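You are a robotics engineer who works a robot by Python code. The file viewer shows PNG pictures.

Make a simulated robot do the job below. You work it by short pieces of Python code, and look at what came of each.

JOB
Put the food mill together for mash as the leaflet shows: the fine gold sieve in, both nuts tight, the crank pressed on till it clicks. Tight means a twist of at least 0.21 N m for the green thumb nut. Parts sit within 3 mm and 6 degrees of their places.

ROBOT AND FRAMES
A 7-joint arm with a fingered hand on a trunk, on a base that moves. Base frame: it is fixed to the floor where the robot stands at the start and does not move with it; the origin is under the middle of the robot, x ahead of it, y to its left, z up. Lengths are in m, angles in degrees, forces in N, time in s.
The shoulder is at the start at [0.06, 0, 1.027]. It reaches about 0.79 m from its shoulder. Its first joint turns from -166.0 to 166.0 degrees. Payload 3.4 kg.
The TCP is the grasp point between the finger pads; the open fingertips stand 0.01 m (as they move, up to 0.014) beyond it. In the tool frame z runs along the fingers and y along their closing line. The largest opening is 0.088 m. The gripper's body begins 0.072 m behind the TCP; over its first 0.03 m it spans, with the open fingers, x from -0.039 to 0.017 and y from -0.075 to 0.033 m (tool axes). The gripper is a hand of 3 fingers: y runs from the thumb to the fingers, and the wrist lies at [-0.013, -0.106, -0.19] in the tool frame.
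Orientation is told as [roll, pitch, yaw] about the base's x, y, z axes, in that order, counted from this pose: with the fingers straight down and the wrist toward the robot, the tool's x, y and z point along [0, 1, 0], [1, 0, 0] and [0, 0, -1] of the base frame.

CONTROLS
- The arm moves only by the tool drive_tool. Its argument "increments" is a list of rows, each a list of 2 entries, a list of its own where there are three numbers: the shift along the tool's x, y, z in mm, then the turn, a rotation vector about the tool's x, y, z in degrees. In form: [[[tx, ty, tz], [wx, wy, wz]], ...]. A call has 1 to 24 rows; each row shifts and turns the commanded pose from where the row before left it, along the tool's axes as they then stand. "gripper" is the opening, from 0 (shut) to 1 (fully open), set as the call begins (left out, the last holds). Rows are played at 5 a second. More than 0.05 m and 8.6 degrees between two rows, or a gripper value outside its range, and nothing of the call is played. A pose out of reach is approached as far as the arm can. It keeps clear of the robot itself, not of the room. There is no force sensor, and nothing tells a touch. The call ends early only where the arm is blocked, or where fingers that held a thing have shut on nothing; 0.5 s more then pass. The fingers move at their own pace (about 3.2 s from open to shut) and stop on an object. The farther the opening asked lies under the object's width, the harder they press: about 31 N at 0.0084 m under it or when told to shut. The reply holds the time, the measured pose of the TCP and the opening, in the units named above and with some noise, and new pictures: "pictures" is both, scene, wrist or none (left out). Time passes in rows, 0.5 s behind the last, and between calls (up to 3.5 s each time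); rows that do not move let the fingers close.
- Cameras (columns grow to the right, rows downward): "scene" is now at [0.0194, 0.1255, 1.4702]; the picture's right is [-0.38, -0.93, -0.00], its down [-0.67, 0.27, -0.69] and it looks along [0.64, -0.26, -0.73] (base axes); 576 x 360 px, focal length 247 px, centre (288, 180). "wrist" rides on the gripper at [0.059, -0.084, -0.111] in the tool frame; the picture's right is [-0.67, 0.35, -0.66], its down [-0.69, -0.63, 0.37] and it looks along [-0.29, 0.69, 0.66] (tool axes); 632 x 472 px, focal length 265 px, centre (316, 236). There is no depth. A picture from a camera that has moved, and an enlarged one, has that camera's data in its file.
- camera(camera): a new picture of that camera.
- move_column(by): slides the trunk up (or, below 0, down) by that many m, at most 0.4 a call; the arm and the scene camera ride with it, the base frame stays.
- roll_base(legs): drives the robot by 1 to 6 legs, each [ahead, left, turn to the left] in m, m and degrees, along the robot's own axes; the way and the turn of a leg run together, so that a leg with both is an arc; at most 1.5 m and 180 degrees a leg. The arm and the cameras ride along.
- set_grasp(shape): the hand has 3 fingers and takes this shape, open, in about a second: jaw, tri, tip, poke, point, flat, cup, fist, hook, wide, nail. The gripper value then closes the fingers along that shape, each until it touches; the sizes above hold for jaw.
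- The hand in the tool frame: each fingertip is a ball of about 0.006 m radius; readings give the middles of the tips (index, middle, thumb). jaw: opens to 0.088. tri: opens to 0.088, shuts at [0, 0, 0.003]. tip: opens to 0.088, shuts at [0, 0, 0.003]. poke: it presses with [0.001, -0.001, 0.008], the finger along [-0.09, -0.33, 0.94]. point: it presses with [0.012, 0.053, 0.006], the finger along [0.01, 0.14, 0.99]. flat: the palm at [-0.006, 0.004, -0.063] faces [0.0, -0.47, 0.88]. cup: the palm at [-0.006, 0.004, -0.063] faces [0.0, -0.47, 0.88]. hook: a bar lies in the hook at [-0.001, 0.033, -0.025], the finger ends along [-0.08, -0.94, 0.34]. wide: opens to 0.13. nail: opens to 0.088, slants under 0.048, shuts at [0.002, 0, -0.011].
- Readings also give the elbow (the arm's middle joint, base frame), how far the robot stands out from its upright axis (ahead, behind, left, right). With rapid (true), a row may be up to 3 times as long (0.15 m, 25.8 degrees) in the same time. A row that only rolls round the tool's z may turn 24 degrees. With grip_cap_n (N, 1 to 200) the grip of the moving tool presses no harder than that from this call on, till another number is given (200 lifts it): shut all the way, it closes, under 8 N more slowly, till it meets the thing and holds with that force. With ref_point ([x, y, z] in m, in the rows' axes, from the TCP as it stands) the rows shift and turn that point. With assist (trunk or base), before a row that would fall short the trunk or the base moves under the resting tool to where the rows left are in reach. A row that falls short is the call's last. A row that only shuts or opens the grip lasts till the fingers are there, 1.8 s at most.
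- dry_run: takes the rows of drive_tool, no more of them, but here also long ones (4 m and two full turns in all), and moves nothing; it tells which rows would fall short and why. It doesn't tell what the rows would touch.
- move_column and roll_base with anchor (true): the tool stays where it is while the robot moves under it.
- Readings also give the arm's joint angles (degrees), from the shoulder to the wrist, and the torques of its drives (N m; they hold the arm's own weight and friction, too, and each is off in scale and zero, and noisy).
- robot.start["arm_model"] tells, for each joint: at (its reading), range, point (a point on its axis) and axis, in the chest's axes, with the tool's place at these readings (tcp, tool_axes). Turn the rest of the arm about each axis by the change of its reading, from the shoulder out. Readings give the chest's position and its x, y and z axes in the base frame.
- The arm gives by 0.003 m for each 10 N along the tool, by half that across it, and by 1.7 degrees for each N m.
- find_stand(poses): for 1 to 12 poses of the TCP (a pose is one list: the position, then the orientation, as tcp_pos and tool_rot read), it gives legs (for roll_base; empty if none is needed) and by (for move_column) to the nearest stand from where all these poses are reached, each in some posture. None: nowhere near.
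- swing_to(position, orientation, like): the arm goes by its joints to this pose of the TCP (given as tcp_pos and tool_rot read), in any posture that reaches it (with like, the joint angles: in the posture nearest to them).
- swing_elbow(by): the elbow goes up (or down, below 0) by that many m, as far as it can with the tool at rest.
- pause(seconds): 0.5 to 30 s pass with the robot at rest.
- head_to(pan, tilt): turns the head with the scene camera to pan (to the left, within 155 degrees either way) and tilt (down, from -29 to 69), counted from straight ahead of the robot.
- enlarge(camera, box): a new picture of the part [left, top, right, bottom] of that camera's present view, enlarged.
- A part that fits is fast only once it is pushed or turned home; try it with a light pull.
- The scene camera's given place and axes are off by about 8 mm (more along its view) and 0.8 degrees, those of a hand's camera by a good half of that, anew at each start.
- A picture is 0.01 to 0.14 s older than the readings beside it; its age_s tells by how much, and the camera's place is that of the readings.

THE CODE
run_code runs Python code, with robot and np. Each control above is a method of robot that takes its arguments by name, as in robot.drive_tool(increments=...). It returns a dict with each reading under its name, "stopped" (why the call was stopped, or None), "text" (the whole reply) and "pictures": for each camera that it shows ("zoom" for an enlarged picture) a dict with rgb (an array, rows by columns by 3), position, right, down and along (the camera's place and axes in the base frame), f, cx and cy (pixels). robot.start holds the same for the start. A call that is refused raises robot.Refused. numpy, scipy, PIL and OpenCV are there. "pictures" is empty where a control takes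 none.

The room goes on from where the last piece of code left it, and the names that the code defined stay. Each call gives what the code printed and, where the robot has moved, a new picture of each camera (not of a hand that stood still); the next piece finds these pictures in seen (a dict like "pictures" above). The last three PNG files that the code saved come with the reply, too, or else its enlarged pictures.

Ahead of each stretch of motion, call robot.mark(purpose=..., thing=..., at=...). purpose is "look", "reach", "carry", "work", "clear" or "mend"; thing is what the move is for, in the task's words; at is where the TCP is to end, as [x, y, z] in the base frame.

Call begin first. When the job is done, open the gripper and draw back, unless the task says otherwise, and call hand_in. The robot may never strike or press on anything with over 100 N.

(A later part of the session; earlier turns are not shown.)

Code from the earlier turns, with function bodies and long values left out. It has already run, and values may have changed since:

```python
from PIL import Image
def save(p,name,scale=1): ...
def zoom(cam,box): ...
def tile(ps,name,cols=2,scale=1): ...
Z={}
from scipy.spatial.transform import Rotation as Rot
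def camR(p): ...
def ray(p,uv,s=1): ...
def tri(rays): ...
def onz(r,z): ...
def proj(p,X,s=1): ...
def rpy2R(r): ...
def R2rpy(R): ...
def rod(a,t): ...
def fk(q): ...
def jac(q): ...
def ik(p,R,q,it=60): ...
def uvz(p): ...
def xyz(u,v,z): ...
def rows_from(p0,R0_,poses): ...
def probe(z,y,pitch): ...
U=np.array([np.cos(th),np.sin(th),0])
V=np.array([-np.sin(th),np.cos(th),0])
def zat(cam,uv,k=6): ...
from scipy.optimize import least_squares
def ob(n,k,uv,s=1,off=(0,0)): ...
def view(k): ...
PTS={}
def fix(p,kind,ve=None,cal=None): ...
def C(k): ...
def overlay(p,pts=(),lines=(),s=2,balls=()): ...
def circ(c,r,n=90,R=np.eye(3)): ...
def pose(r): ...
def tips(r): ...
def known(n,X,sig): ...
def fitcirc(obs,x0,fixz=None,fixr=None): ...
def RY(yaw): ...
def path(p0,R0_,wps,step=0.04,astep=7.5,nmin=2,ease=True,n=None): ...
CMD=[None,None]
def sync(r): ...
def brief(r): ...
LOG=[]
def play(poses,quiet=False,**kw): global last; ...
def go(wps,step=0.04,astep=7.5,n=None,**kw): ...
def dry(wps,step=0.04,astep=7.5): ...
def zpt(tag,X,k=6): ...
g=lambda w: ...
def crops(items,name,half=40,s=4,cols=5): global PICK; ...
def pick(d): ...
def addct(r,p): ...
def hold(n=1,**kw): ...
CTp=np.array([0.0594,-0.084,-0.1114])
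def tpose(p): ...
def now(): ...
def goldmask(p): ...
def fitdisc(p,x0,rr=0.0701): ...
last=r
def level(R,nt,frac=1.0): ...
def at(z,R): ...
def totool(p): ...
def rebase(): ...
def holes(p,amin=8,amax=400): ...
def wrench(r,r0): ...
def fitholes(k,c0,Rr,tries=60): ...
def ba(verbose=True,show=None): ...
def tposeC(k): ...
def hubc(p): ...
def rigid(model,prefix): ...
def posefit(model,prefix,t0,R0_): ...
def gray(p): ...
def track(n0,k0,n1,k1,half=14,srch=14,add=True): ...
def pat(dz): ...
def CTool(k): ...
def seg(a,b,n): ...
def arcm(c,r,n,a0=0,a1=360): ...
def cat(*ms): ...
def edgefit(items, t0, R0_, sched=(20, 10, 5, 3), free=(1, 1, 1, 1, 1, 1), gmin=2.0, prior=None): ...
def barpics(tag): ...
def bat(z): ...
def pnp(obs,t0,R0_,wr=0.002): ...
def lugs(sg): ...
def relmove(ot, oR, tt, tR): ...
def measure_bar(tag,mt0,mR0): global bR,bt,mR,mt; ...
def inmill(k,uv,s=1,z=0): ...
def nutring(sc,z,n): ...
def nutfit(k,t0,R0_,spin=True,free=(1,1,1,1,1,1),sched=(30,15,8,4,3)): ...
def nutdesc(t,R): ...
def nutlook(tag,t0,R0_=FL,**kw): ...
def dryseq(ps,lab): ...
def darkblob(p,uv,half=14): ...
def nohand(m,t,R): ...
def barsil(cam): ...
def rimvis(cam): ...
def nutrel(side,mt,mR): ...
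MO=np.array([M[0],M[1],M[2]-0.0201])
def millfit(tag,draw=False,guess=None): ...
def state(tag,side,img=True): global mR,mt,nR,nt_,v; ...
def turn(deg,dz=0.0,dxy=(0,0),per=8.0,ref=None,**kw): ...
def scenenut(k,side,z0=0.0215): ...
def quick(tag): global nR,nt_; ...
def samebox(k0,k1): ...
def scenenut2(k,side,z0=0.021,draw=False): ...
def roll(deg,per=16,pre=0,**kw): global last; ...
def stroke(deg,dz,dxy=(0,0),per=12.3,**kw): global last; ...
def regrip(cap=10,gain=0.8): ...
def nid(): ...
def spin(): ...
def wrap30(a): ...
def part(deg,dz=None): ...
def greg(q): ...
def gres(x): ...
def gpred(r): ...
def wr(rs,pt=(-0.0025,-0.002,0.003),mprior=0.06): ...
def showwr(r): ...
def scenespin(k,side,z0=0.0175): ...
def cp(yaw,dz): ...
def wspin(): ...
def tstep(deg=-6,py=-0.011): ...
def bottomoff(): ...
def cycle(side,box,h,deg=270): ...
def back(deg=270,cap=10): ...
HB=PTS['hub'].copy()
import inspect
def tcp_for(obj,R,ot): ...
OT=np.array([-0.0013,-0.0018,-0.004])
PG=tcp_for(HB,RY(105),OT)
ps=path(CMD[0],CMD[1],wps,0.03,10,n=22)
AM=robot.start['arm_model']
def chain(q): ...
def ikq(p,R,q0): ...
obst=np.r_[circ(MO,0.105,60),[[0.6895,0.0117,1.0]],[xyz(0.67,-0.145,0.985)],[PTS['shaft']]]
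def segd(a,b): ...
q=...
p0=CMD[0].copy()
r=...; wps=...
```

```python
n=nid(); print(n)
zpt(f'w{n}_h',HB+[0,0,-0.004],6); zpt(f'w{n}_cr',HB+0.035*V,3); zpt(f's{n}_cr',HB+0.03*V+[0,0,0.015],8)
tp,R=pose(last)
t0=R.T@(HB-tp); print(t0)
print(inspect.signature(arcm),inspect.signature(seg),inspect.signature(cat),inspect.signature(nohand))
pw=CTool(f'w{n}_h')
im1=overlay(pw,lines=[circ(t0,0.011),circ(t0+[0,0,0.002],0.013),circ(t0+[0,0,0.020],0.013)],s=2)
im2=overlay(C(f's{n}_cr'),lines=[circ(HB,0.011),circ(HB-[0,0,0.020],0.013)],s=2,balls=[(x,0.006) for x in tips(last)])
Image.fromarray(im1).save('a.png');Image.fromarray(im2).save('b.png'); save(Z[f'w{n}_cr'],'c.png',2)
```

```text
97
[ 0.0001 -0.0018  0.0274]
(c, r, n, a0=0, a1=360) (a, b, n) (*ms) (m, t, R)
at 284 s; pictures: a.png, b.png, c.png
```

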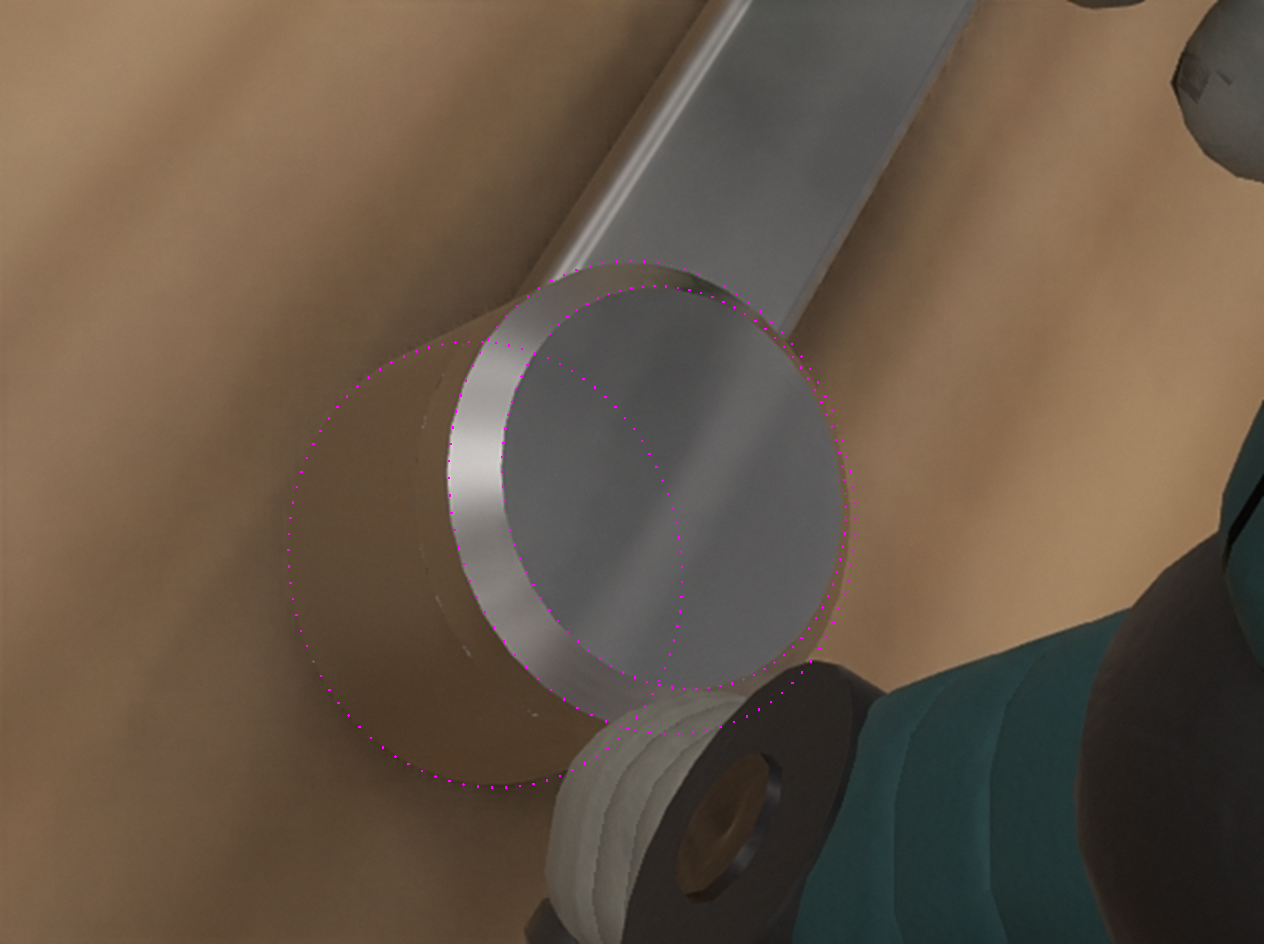

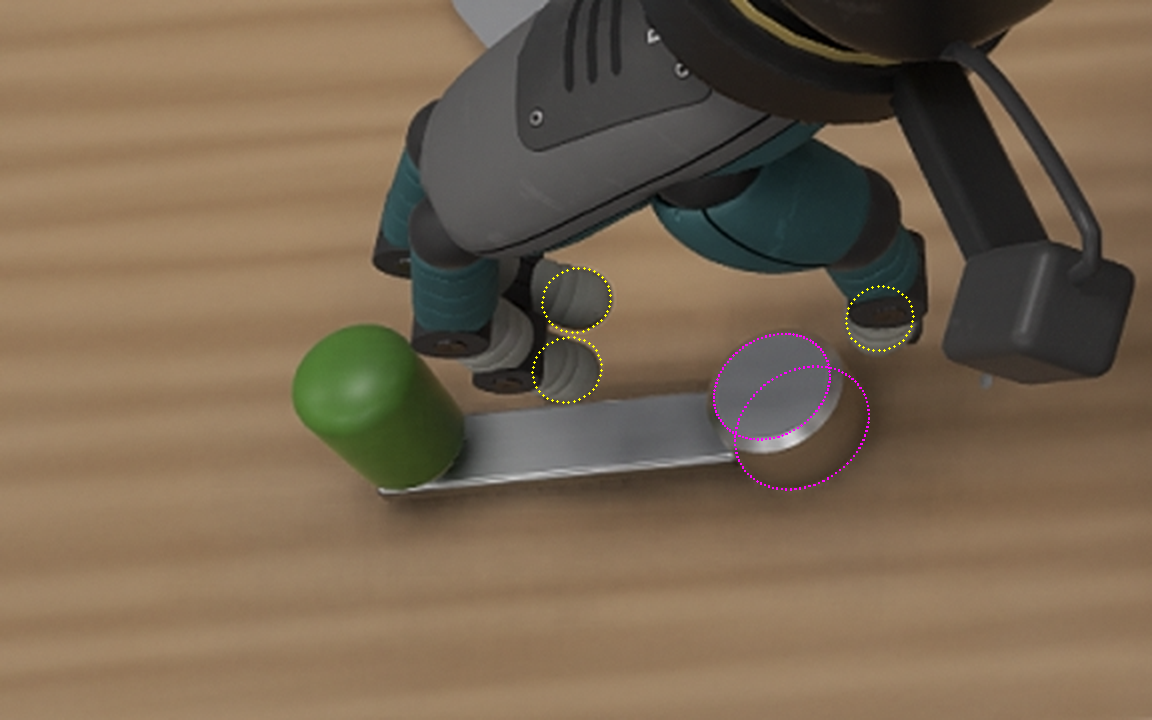

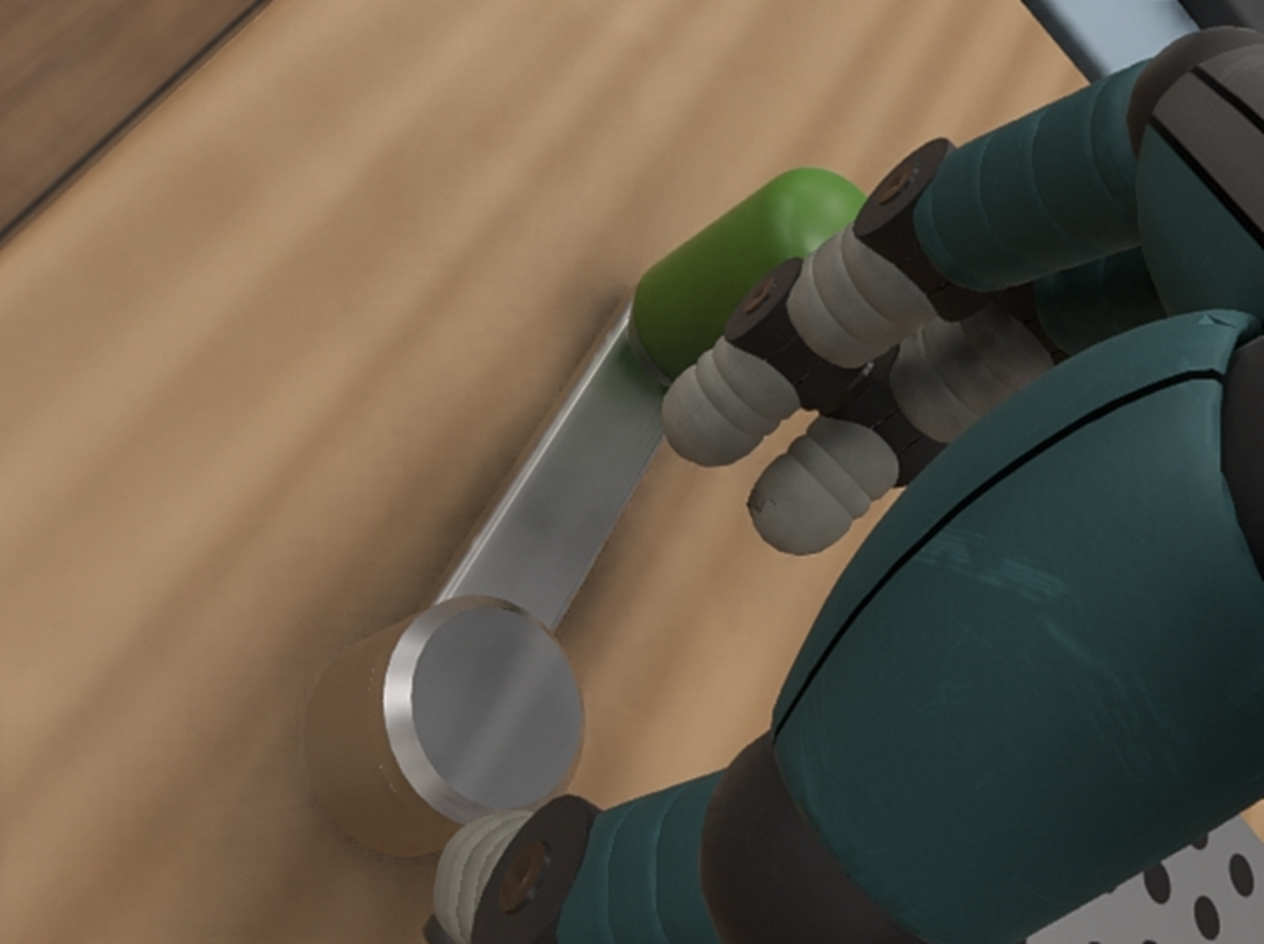

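```python
tp,R=pose(last)
def wray(k,uv,s=2):
    o,d=ray(CTool(k),uv,s); return tp+R@o,R@d
for nm,us,uw in [('pip',(453,345),(899,184)),('dip',(507,381),(757,296)),('thumb',(881,316),(530,868))]:
    X=tri([ray(C('s97_cr'),us,2),wray('w97_cr',uw)]); X0=X[0] if isinstance(X,tuple) else X
    print(nm,np.round(1000*R.T@(X0-tp),1),X[1] if isinstance(X,tuple) else '')
K=HB+0.072*V
L=[circ([K[0],K[1],z],0.012) for z in (0.808,0.84)]+[np.linspace(HB+[0,0,dz]+s*0.008*U,HB+[0,0,dz]+s*0.008*U+0.08*V,40) for s in(1,-1) for dz in(-0.0145,)]
Image.fromarray(overlay(C('s97_cr'),lines=L,s=2)).save('a.png')
Image.fromarray(overlay(CTool('w97_cr'),lines=[(l-tp)@R for l in L],s=2)).save('b.png')
```

```text
pip [ 14.4  35.6 -30.9] [0.2, 0.2]
dip [12.3 34.1 -9. ] [0.5, 0.5]
thumb [  6.  -34.2 -11.8] [0.1, 0.1]
at 284 s; pictures: a.png, b.png
```

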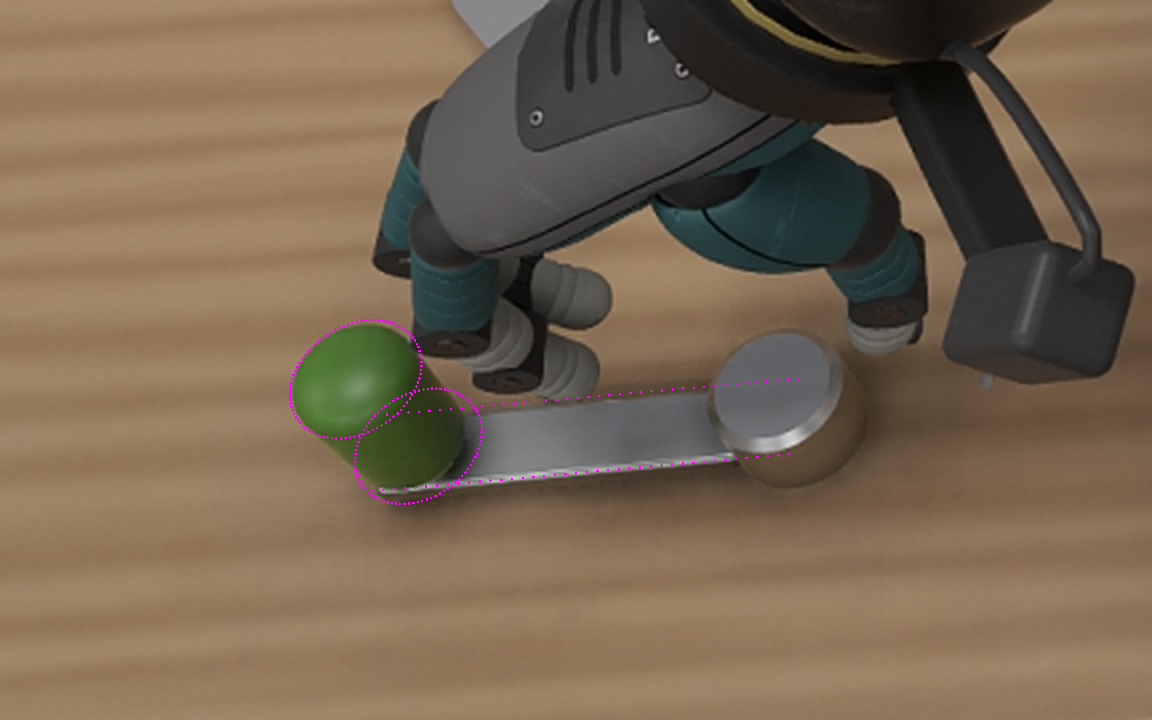

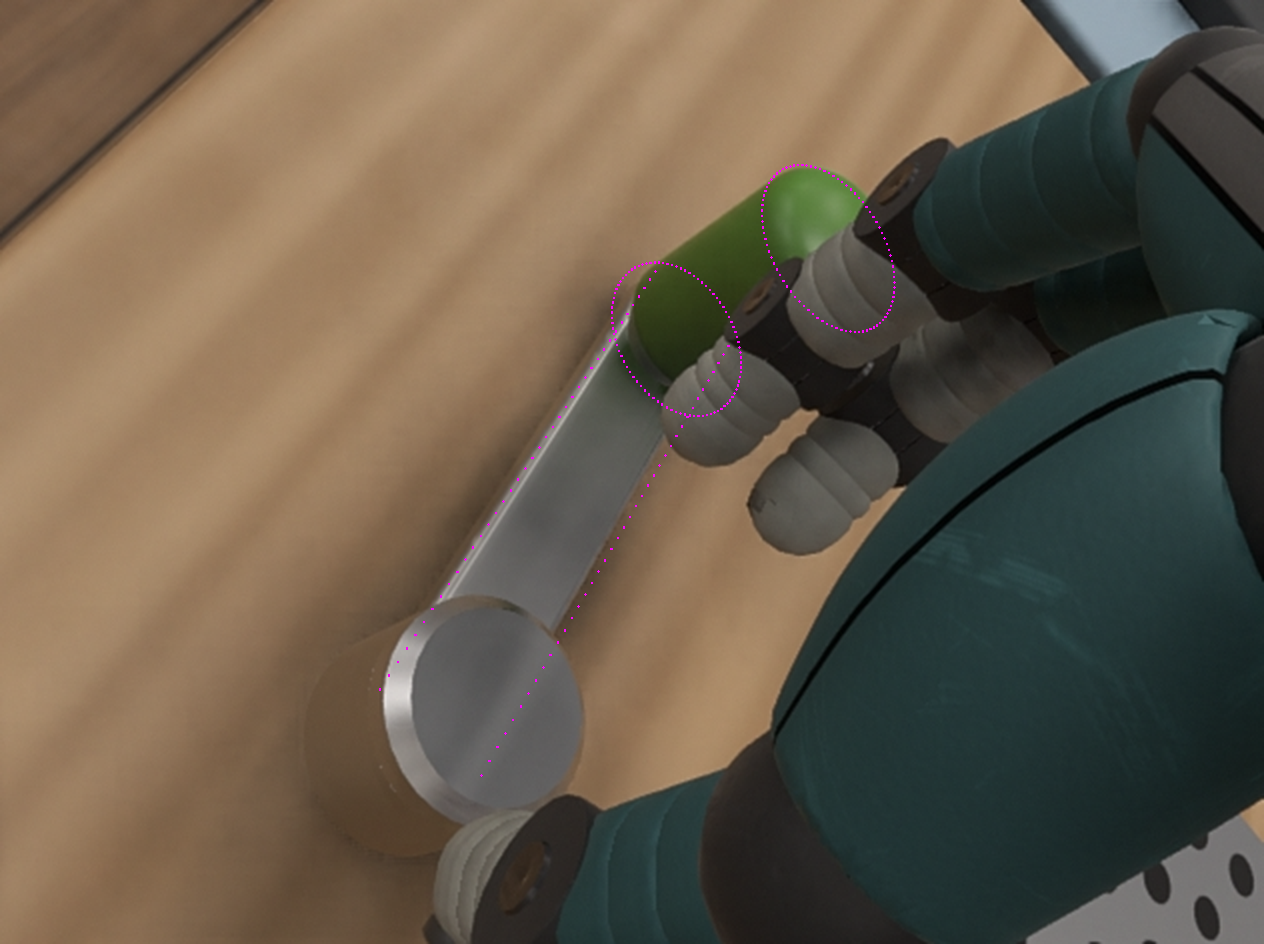

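```python
def hubmodel(t,R,bottom=True):
    # crank frame: origin hub top centre, y along the arm, z down
    cam=R.T@(CTp-t); a=np.degrees(np.arctan2(cam[1],cam[0]))
    ms=[arcm([0,0,0],0.011,60),arcm([0,0,0.002],0.013,40,a-85,a+85)]
    if bottom: ms.append(arcm([0,0,0.020],0.013,30,a-70,a+70))
    return cat(*ms)
def hubfit(tag,t0,R0_=np.eye(3),free=(1,1,1,0,0,0),draw=None,sched=(20,10,5,3)):
    Z[tag+'_full']=robot.camera(camera='wrist')['pictures']['wrist']
    Z[tag+'_h']=zat('wrist',proj(CTool(tag+'_full'),t0+[0,0,0.006]),5); p=CTool(tag+'_h')
    m=hubmodel(t0,R0_); t,R,q=edgefit([(p,m)],t0,R0_,sched=sched,free=free)
    if draw: Image.fromarray(overlay(p,lines=[t+m[0]@R.T],s=2)).save(draw)
    return t,R,q
print(hubfit('w97',t0))
PG2=PG+RY(105)@[0.0007,0,0]+[0,0,0.0004]
robot.mark(purpose='reach',thing='crank',at=[float(x) for x in PG2])
r=go([(PG2,RY(105))],n=5,gripper=g(0.038),grip_cap_n=11)
n=nid(); tp,R=pose(last); t0=R.T@(HB-tp); print(t0)
ht,hR,q=hubfit(f'w{n}',t0,draw='a.png'); print(ht,q)
zpt(f's{n}_cr',HB+0.03*V+[0,0,0.015],8); save(Z[f's{n}_cr'],'b.png',2)
```

```text
(array([-0.0002, -0.0013,  0.0285]), array([[1., 0., 0.],
       [0., 1., 0.],
       [0., 0., 1.]]), (111, 0.21))
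t 285.0 stopped None tcp [0.5448, 0.156, 0.8183] rot [-0.3, 0.1, 104.5] gap 0.038 err mm [1.8 1.7 1. ] deg [-0.02 -0.32 -0.5 ]
   q [-14.2, 60.4, 38.7, 96.4, -10.9, 8.8, -49.5] tq [0.0, -10.26, 2.95, -2.5, 0.04, -0.34, 0.03] tips [[0.005, 0.0249, 0.0028], [-0.0097, 0.0255, 0.0027], [-0.0001, -0.0254, 0.0029]] chest [0.3161, -0.3239, 1.1163]
[ 0.0001 -0.003  -0.0026]
[-0.0002 -0.0022 -0.0009] (109, 0.24)
at 285 s; pictures: scene, wrist, a.png, b.png
```

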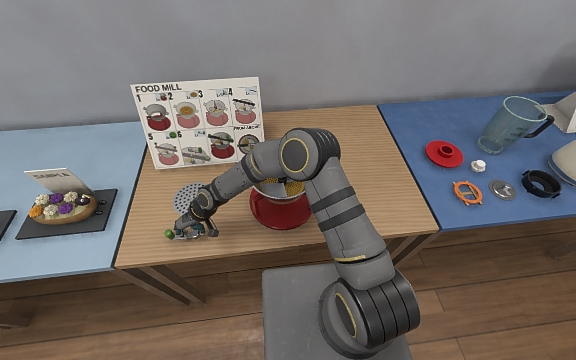

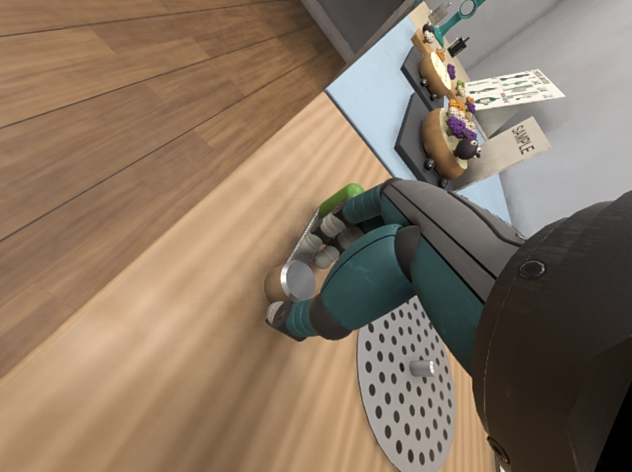

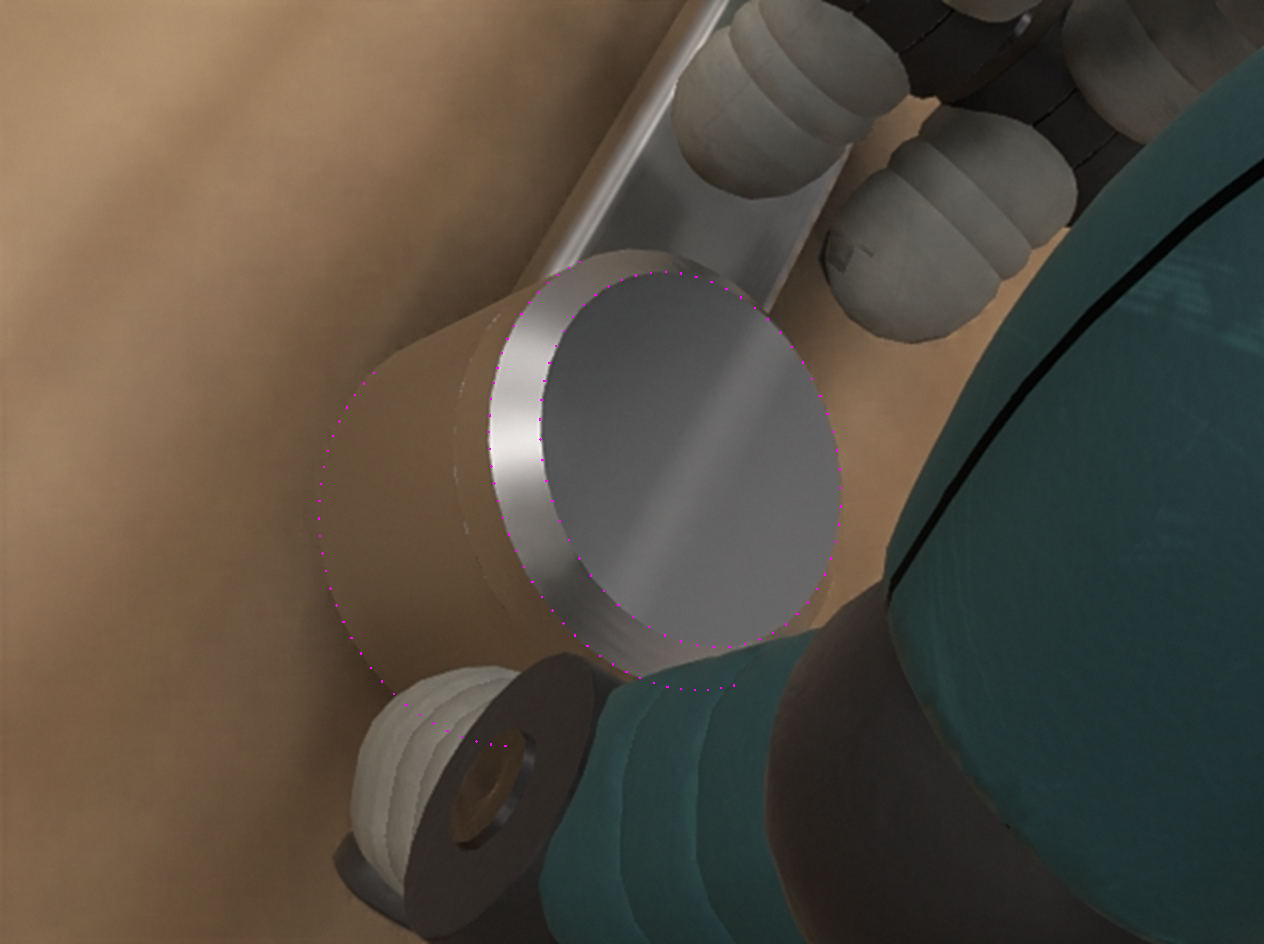

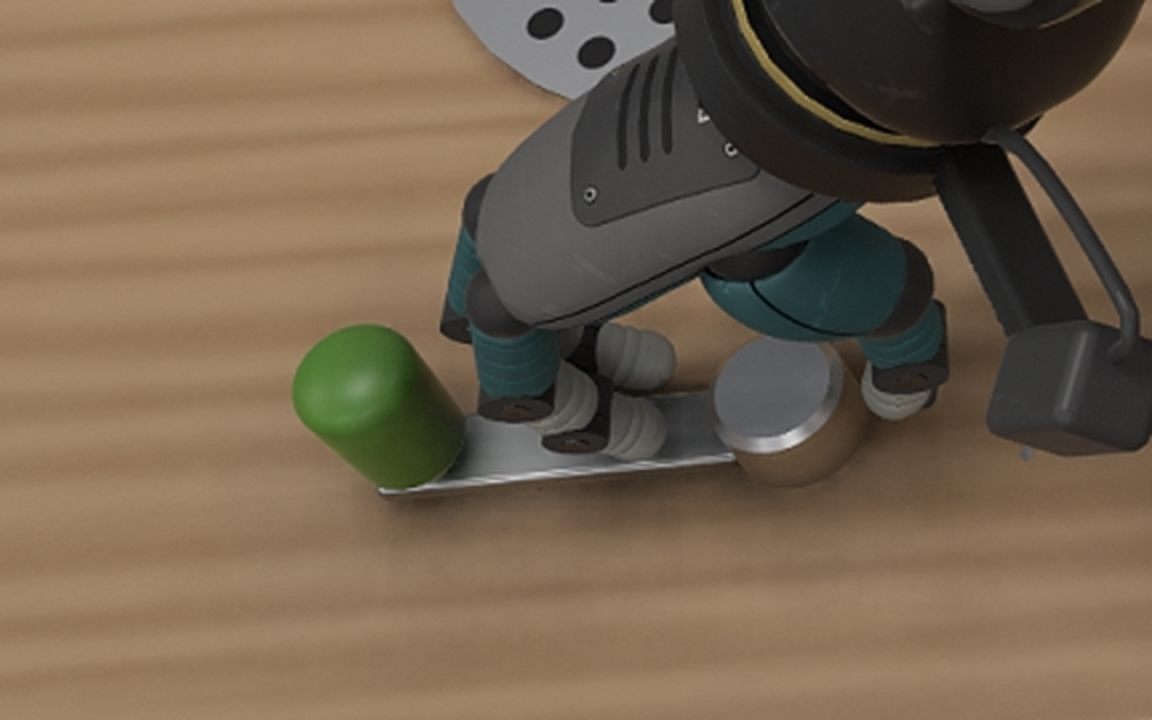

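```python
P3=CMD[0]+CMD[1]@[0.001,-0.0007,0.002]
r=play([(P3,CMD[1])]*5,gripper=0,grip_cap_n=11)
n=nid(); ht,hR,q=hubfit(f'w{n}',np.array([-0.0013,-0.0018,-0.0035]),draw='a.png'); print(n,ht,q)
t2,R2,q=hubfit(f'w{n}',ht,free=(1,1,1,1,1,0),sched=(5,3)); print(t2,np.degrees(Rot.from_matrix(R2).as_rotvec()),q)
zpt(f's{n}_cr',HB+0.03*V+[0,0,0.015],8); save(Z[f's{n}_cr'],'b.png',2); showwr(r)
```

```text
t 286.5 stopped None tcp [0.5439, 0.1544, 0.8164] rot [-0.2, 0.1, 104.5] gap 0.0196 err mm [1.6 1.  1.1] deg [-0.05 -0.22 -0.5 ]
   q [-14.3, 60.7, 38.5, 96.4, -11.0, 8.5, -49.6] tq [0.53, -10.63, 3.4, -2.16, 0.08, -0.3, 0.04] tips [[0.0048, 0.0143, 0.0025], [-0.0085, 0.0151, 0.0034], [-0.0004, -0.0163, 0.0024]] chest [0.3161, -0.324, 1.1163]
99 [-0.0009 -0.0005 -0.0038] (99, 0.42)
[-0.001  -0.0005 -0.0038] [-0.1043  0.5316 -0.0001] (100, 0.25)
== F [0.1 0.2 0.4] Mz -0.028 sd 0.05 e [ 0.42  0.42  0.2   0.44  0.02 -0.01 -0.03]
at 286 s; pictures: scene, wrist, a.png, b.png
```

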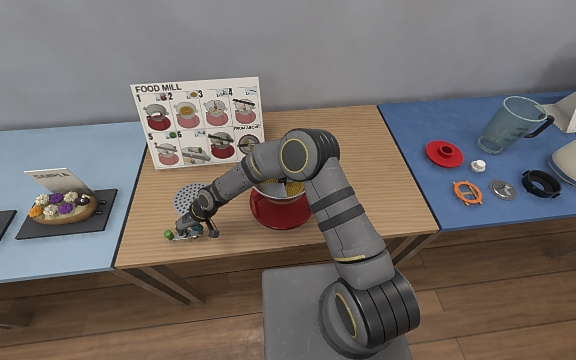

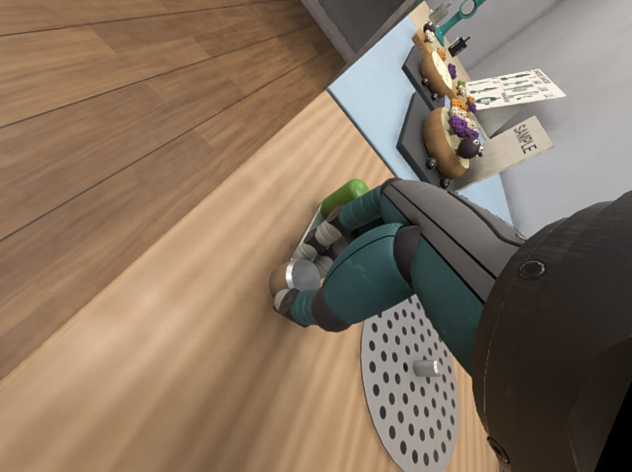

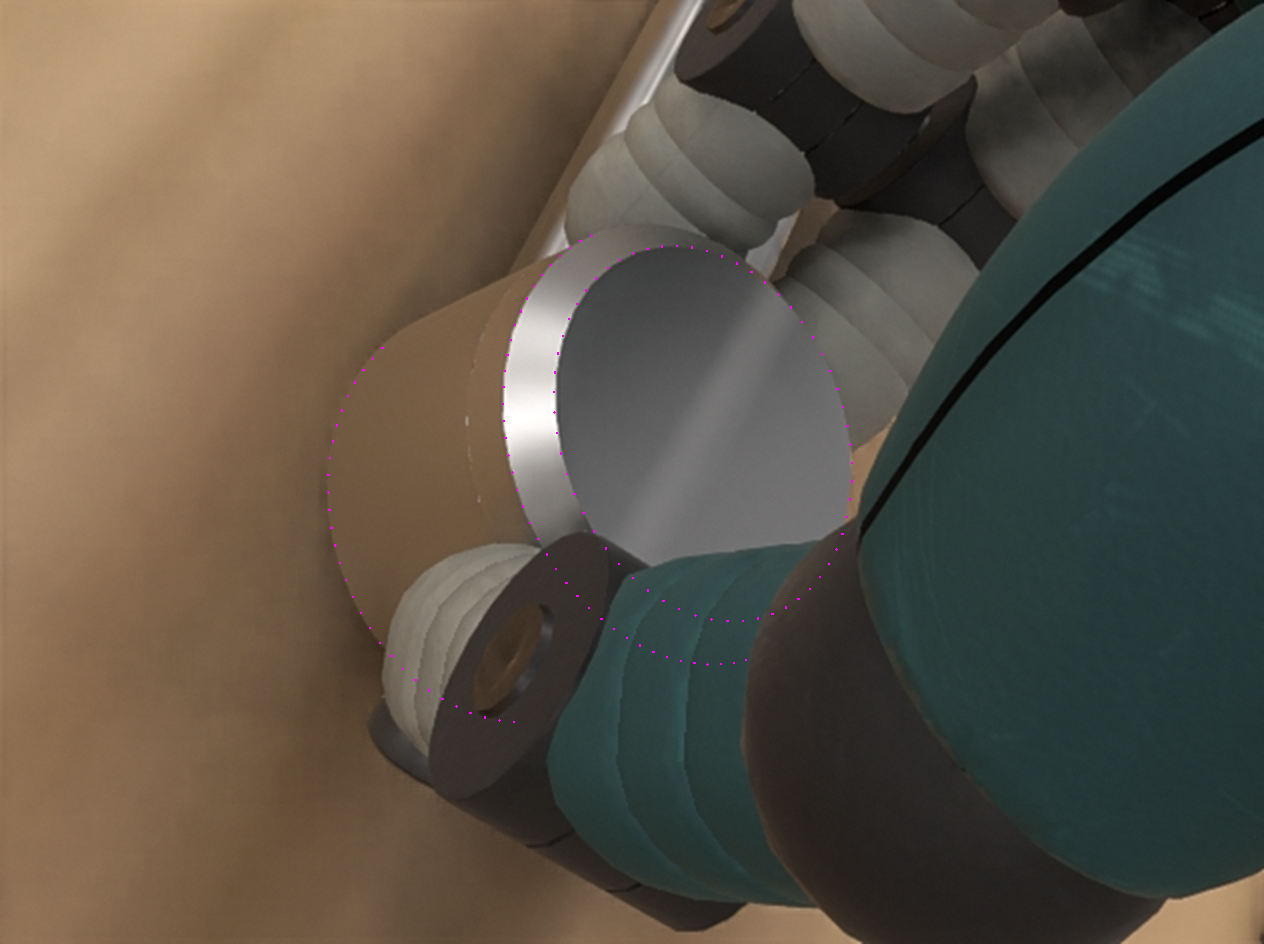

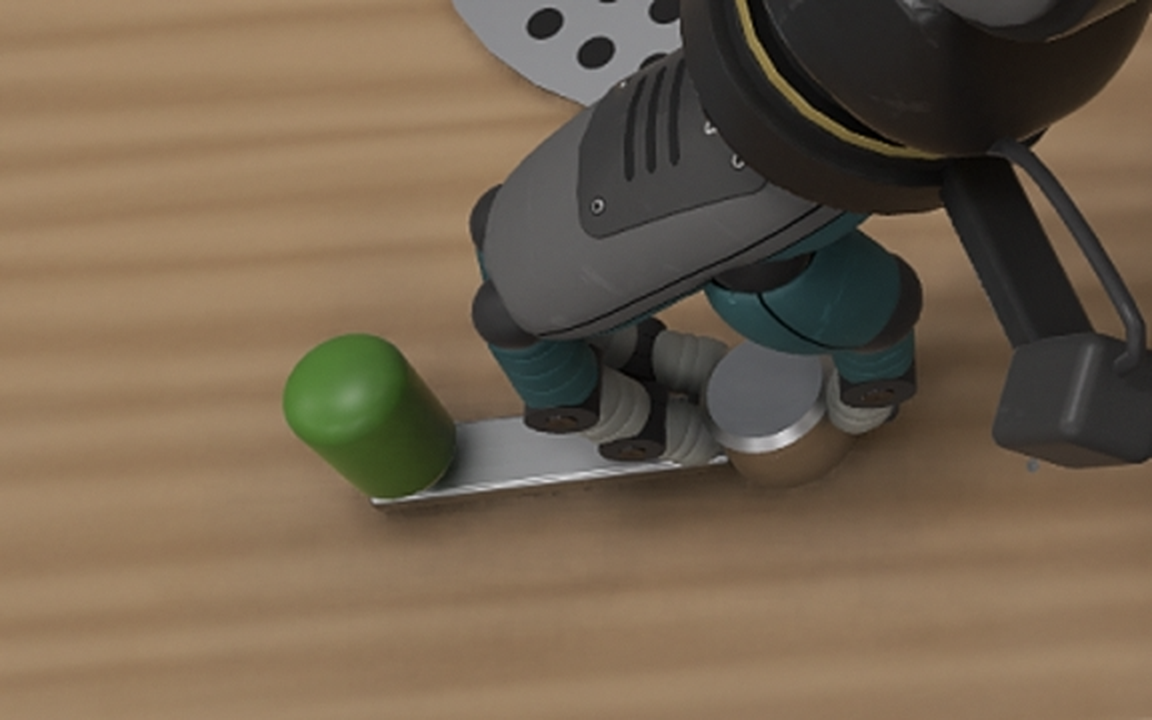

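```python
SH=np.array(PTS['shaft']); print(SH,uvz(SH),MO)
YF=-76
def over(dz,ot=None,R=None):
    R=RY(YF) if R is None else R
    return tcp_for(SH+[0,0,0.020+dz],R,ht if ot is None else ot)
p0=CMD[0].copy()
wps=[(p0+[0,0,0.025],RY(105)),(xyz(0.568,0.0,0.95),RY(72)),(xyz(0.60,-0.07,1.045),RY(20)),(xyz(0.655,-0.21,1.065),RY(-42)),(over(0.028),RY(-72)),(over(0.013),RY(YF))]
ps=path(CMD[0],CMD[1],wps,0.03,8,n=24); ok=dryseq(ps,'carry')
if ok:
    robot.mark(purpose='carry',thing='crank',at=[float(x) for x in over(-0.012)])
    r=play([(p0+[0,0,z],RY(105)) for z in (0.004,0.012,0.022,0.03)])
    n=nid(); t2,R2,q=hubfit(f'w{n}',ht,free=(1,1,1,1,1,0),draw='a.png'); print(n,t2,np.degrees(Rot.from_matrix(R2).as_rotvec()),q)
    zpt(f's{n}_cr',CMD[0]+0.03*V+[0,0,0.015],8); save(Z[f's{n}_cr'],'b.png',2); showwr(r)
```

```text
[ 0.7225 -0.0959  1.005 ] [ 0.6731 -0.2796  1.005 ] [ 0.7224 -0.0953  0.9753]
carry ok
t 287.8 stopped None tcp [0.5422, 0.1551, 0.8446] rot [-0.2, 0.2, 104.5] gap 0.0185 err mm [-0.1  1.7 -0.7] deg [-0.14 -0.24 -0.5 ]
   q [-13.2, 56.1, 40.0, 98.3, -10.0, 10.9, -48.2] tq [0.03, -10.51, 3.35, -2.95, 0.1, -0.26, 0.06] tips [[0.0048, 0.0143, 0.0025], [-0.0106, 0.0144, 0.0026], [-0.0004, -0.0163, 0.0024]] chest [0.3162, -0.3239, 1.1162]
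100 [-0.0012 -0.0004 -0.0038] [1.3921 1.3337 0.003 ] (102, 0.24)
== F [ 0.2  0.2 -0. ] Mz -0.031 sd 0.051 e [-0.08  0.24  0.22 -0.11  0.03  0.04 -0.01]
at 288 s; pictures: scene, wrist, a.png, b.png
```

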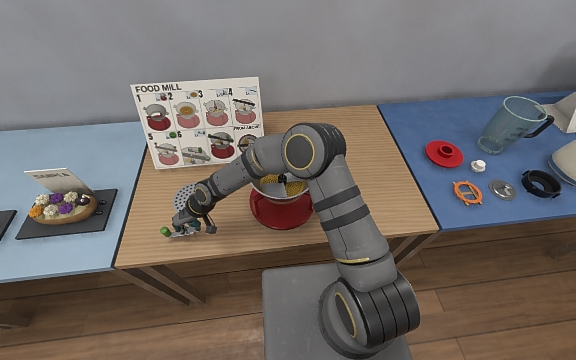

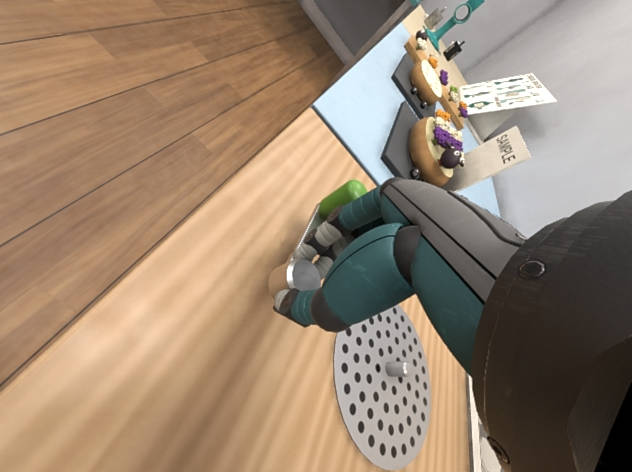

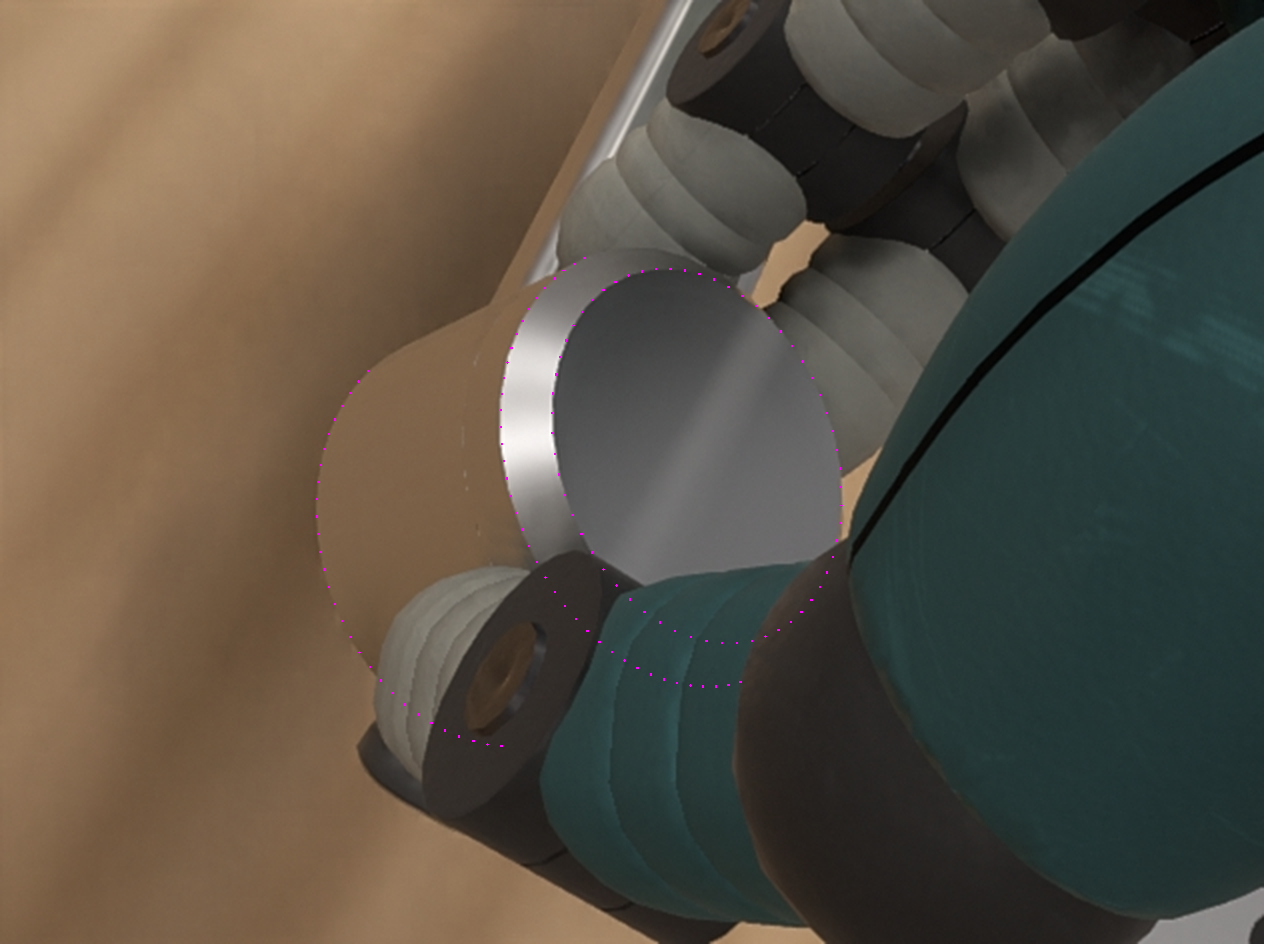

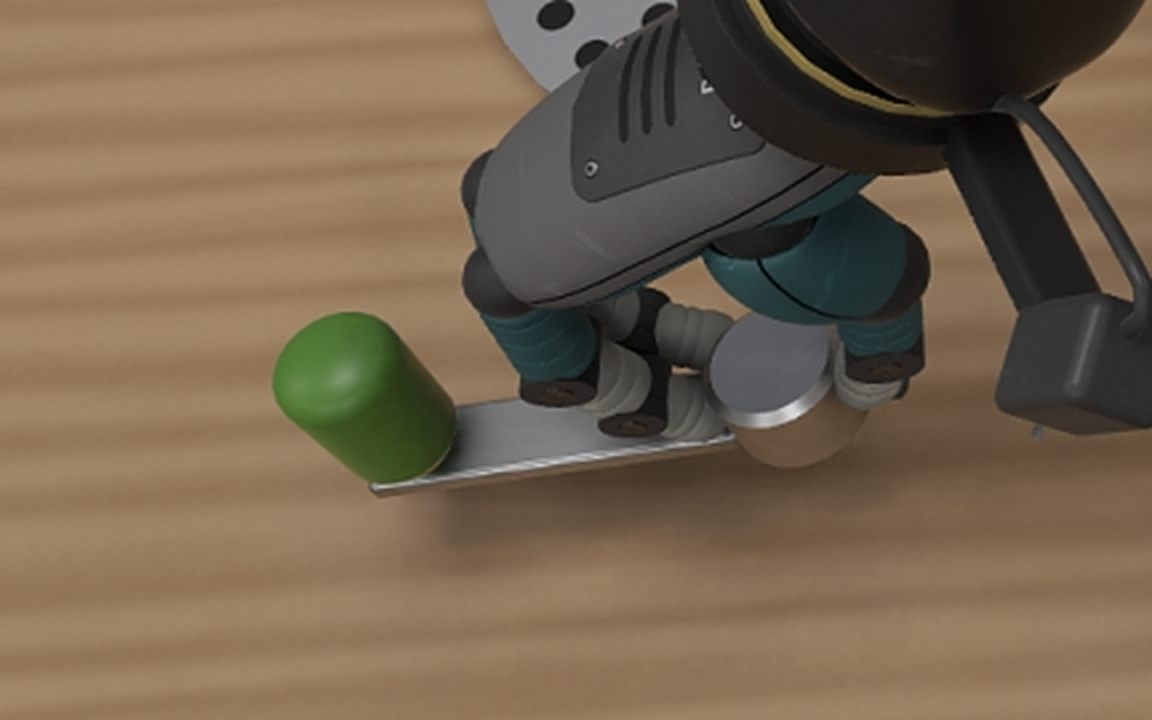

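```python
ht,hR=t2,R2
YF=-76.5
RF=level(RY(YF),-hR[:,2]); print(R2rpy(RF))
wps=[(xyz(0.568,0.0,0.95),RY(74)),(xyz(0.60,-0.07,1.047),RY(20)),(xyz(0.655,-0.21,1.067),RY(-42)),(over(0.028),RY(-72)),(over(0.013,R=RF),RF)]
ps=path(CMD[0],CMD[1],wps,0.03,8,n=24)
if dryseq(ps,'carry'):
    r=play(ps,rapid=True); now()
    n=nid(); ht,hR,q=hubfit(f'w{n}',ht,hR,free=(1,1,1,1,1,0),draw='a.png'); print(n,ht,np.degrees(Rot.from_matrix(hR).as_rotvec()),q)
    zpt(f's{n}_sh',SH-0.025*V+[0,0,0.01],10); save(Z[f's{n}_sh'],'b.png',2); showwr(r)
    zpt(f'w{n}_sh',SH+[0,0,0.005],4); save(Z[f'w{n}_sh'],'c.png',2)
```

```text
[ -1.334   -1.3919 -76.4838]
carry ok
t 293.1 stopped None tcp [0.7246, -0.0944, 1.0343] rot [-1.0, -1.5, -76.9] gap 0.0185 err mm [0.9 1.7 0.1] deg [-0.03 -0.35 -0.41]
   q [-74.8, 47.4, -66.3, 87.8, 5.8, 81.6, 102.9] tq [0.33, -8.61, -4.69, -3.48, -0.47, 0.08, 0.04] tips [[0.0048, 0.0143, 0.0025], [-0.0106, 0.0144, 0.0026], [-0.0004, -0.0163, 0.0024]] chest [0.3161, -0.3239, 1.1163]
cam-derived tcp [ 0.7234 -0.0935  1.0347] uv [ 0.6745 -0.2775] rpy [ -1.16  -1.47 -76.83] err [-0.4  2.6  0.5] [-0.04 -0.19 -0.34]
101 [-0.0014 -0.0003 -0.0039] [1.7716 1.7387 0.0005] (103, 0.24)
== F [-0.3 -0.2  0.2] Mz -0.004 sd 0.046 e [ 0.22  0.24  0.13 -0.28  0.11  0.07 -0.03]
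at 293 s; pictures: scene, wrist, a.png, b.png, c.png
```

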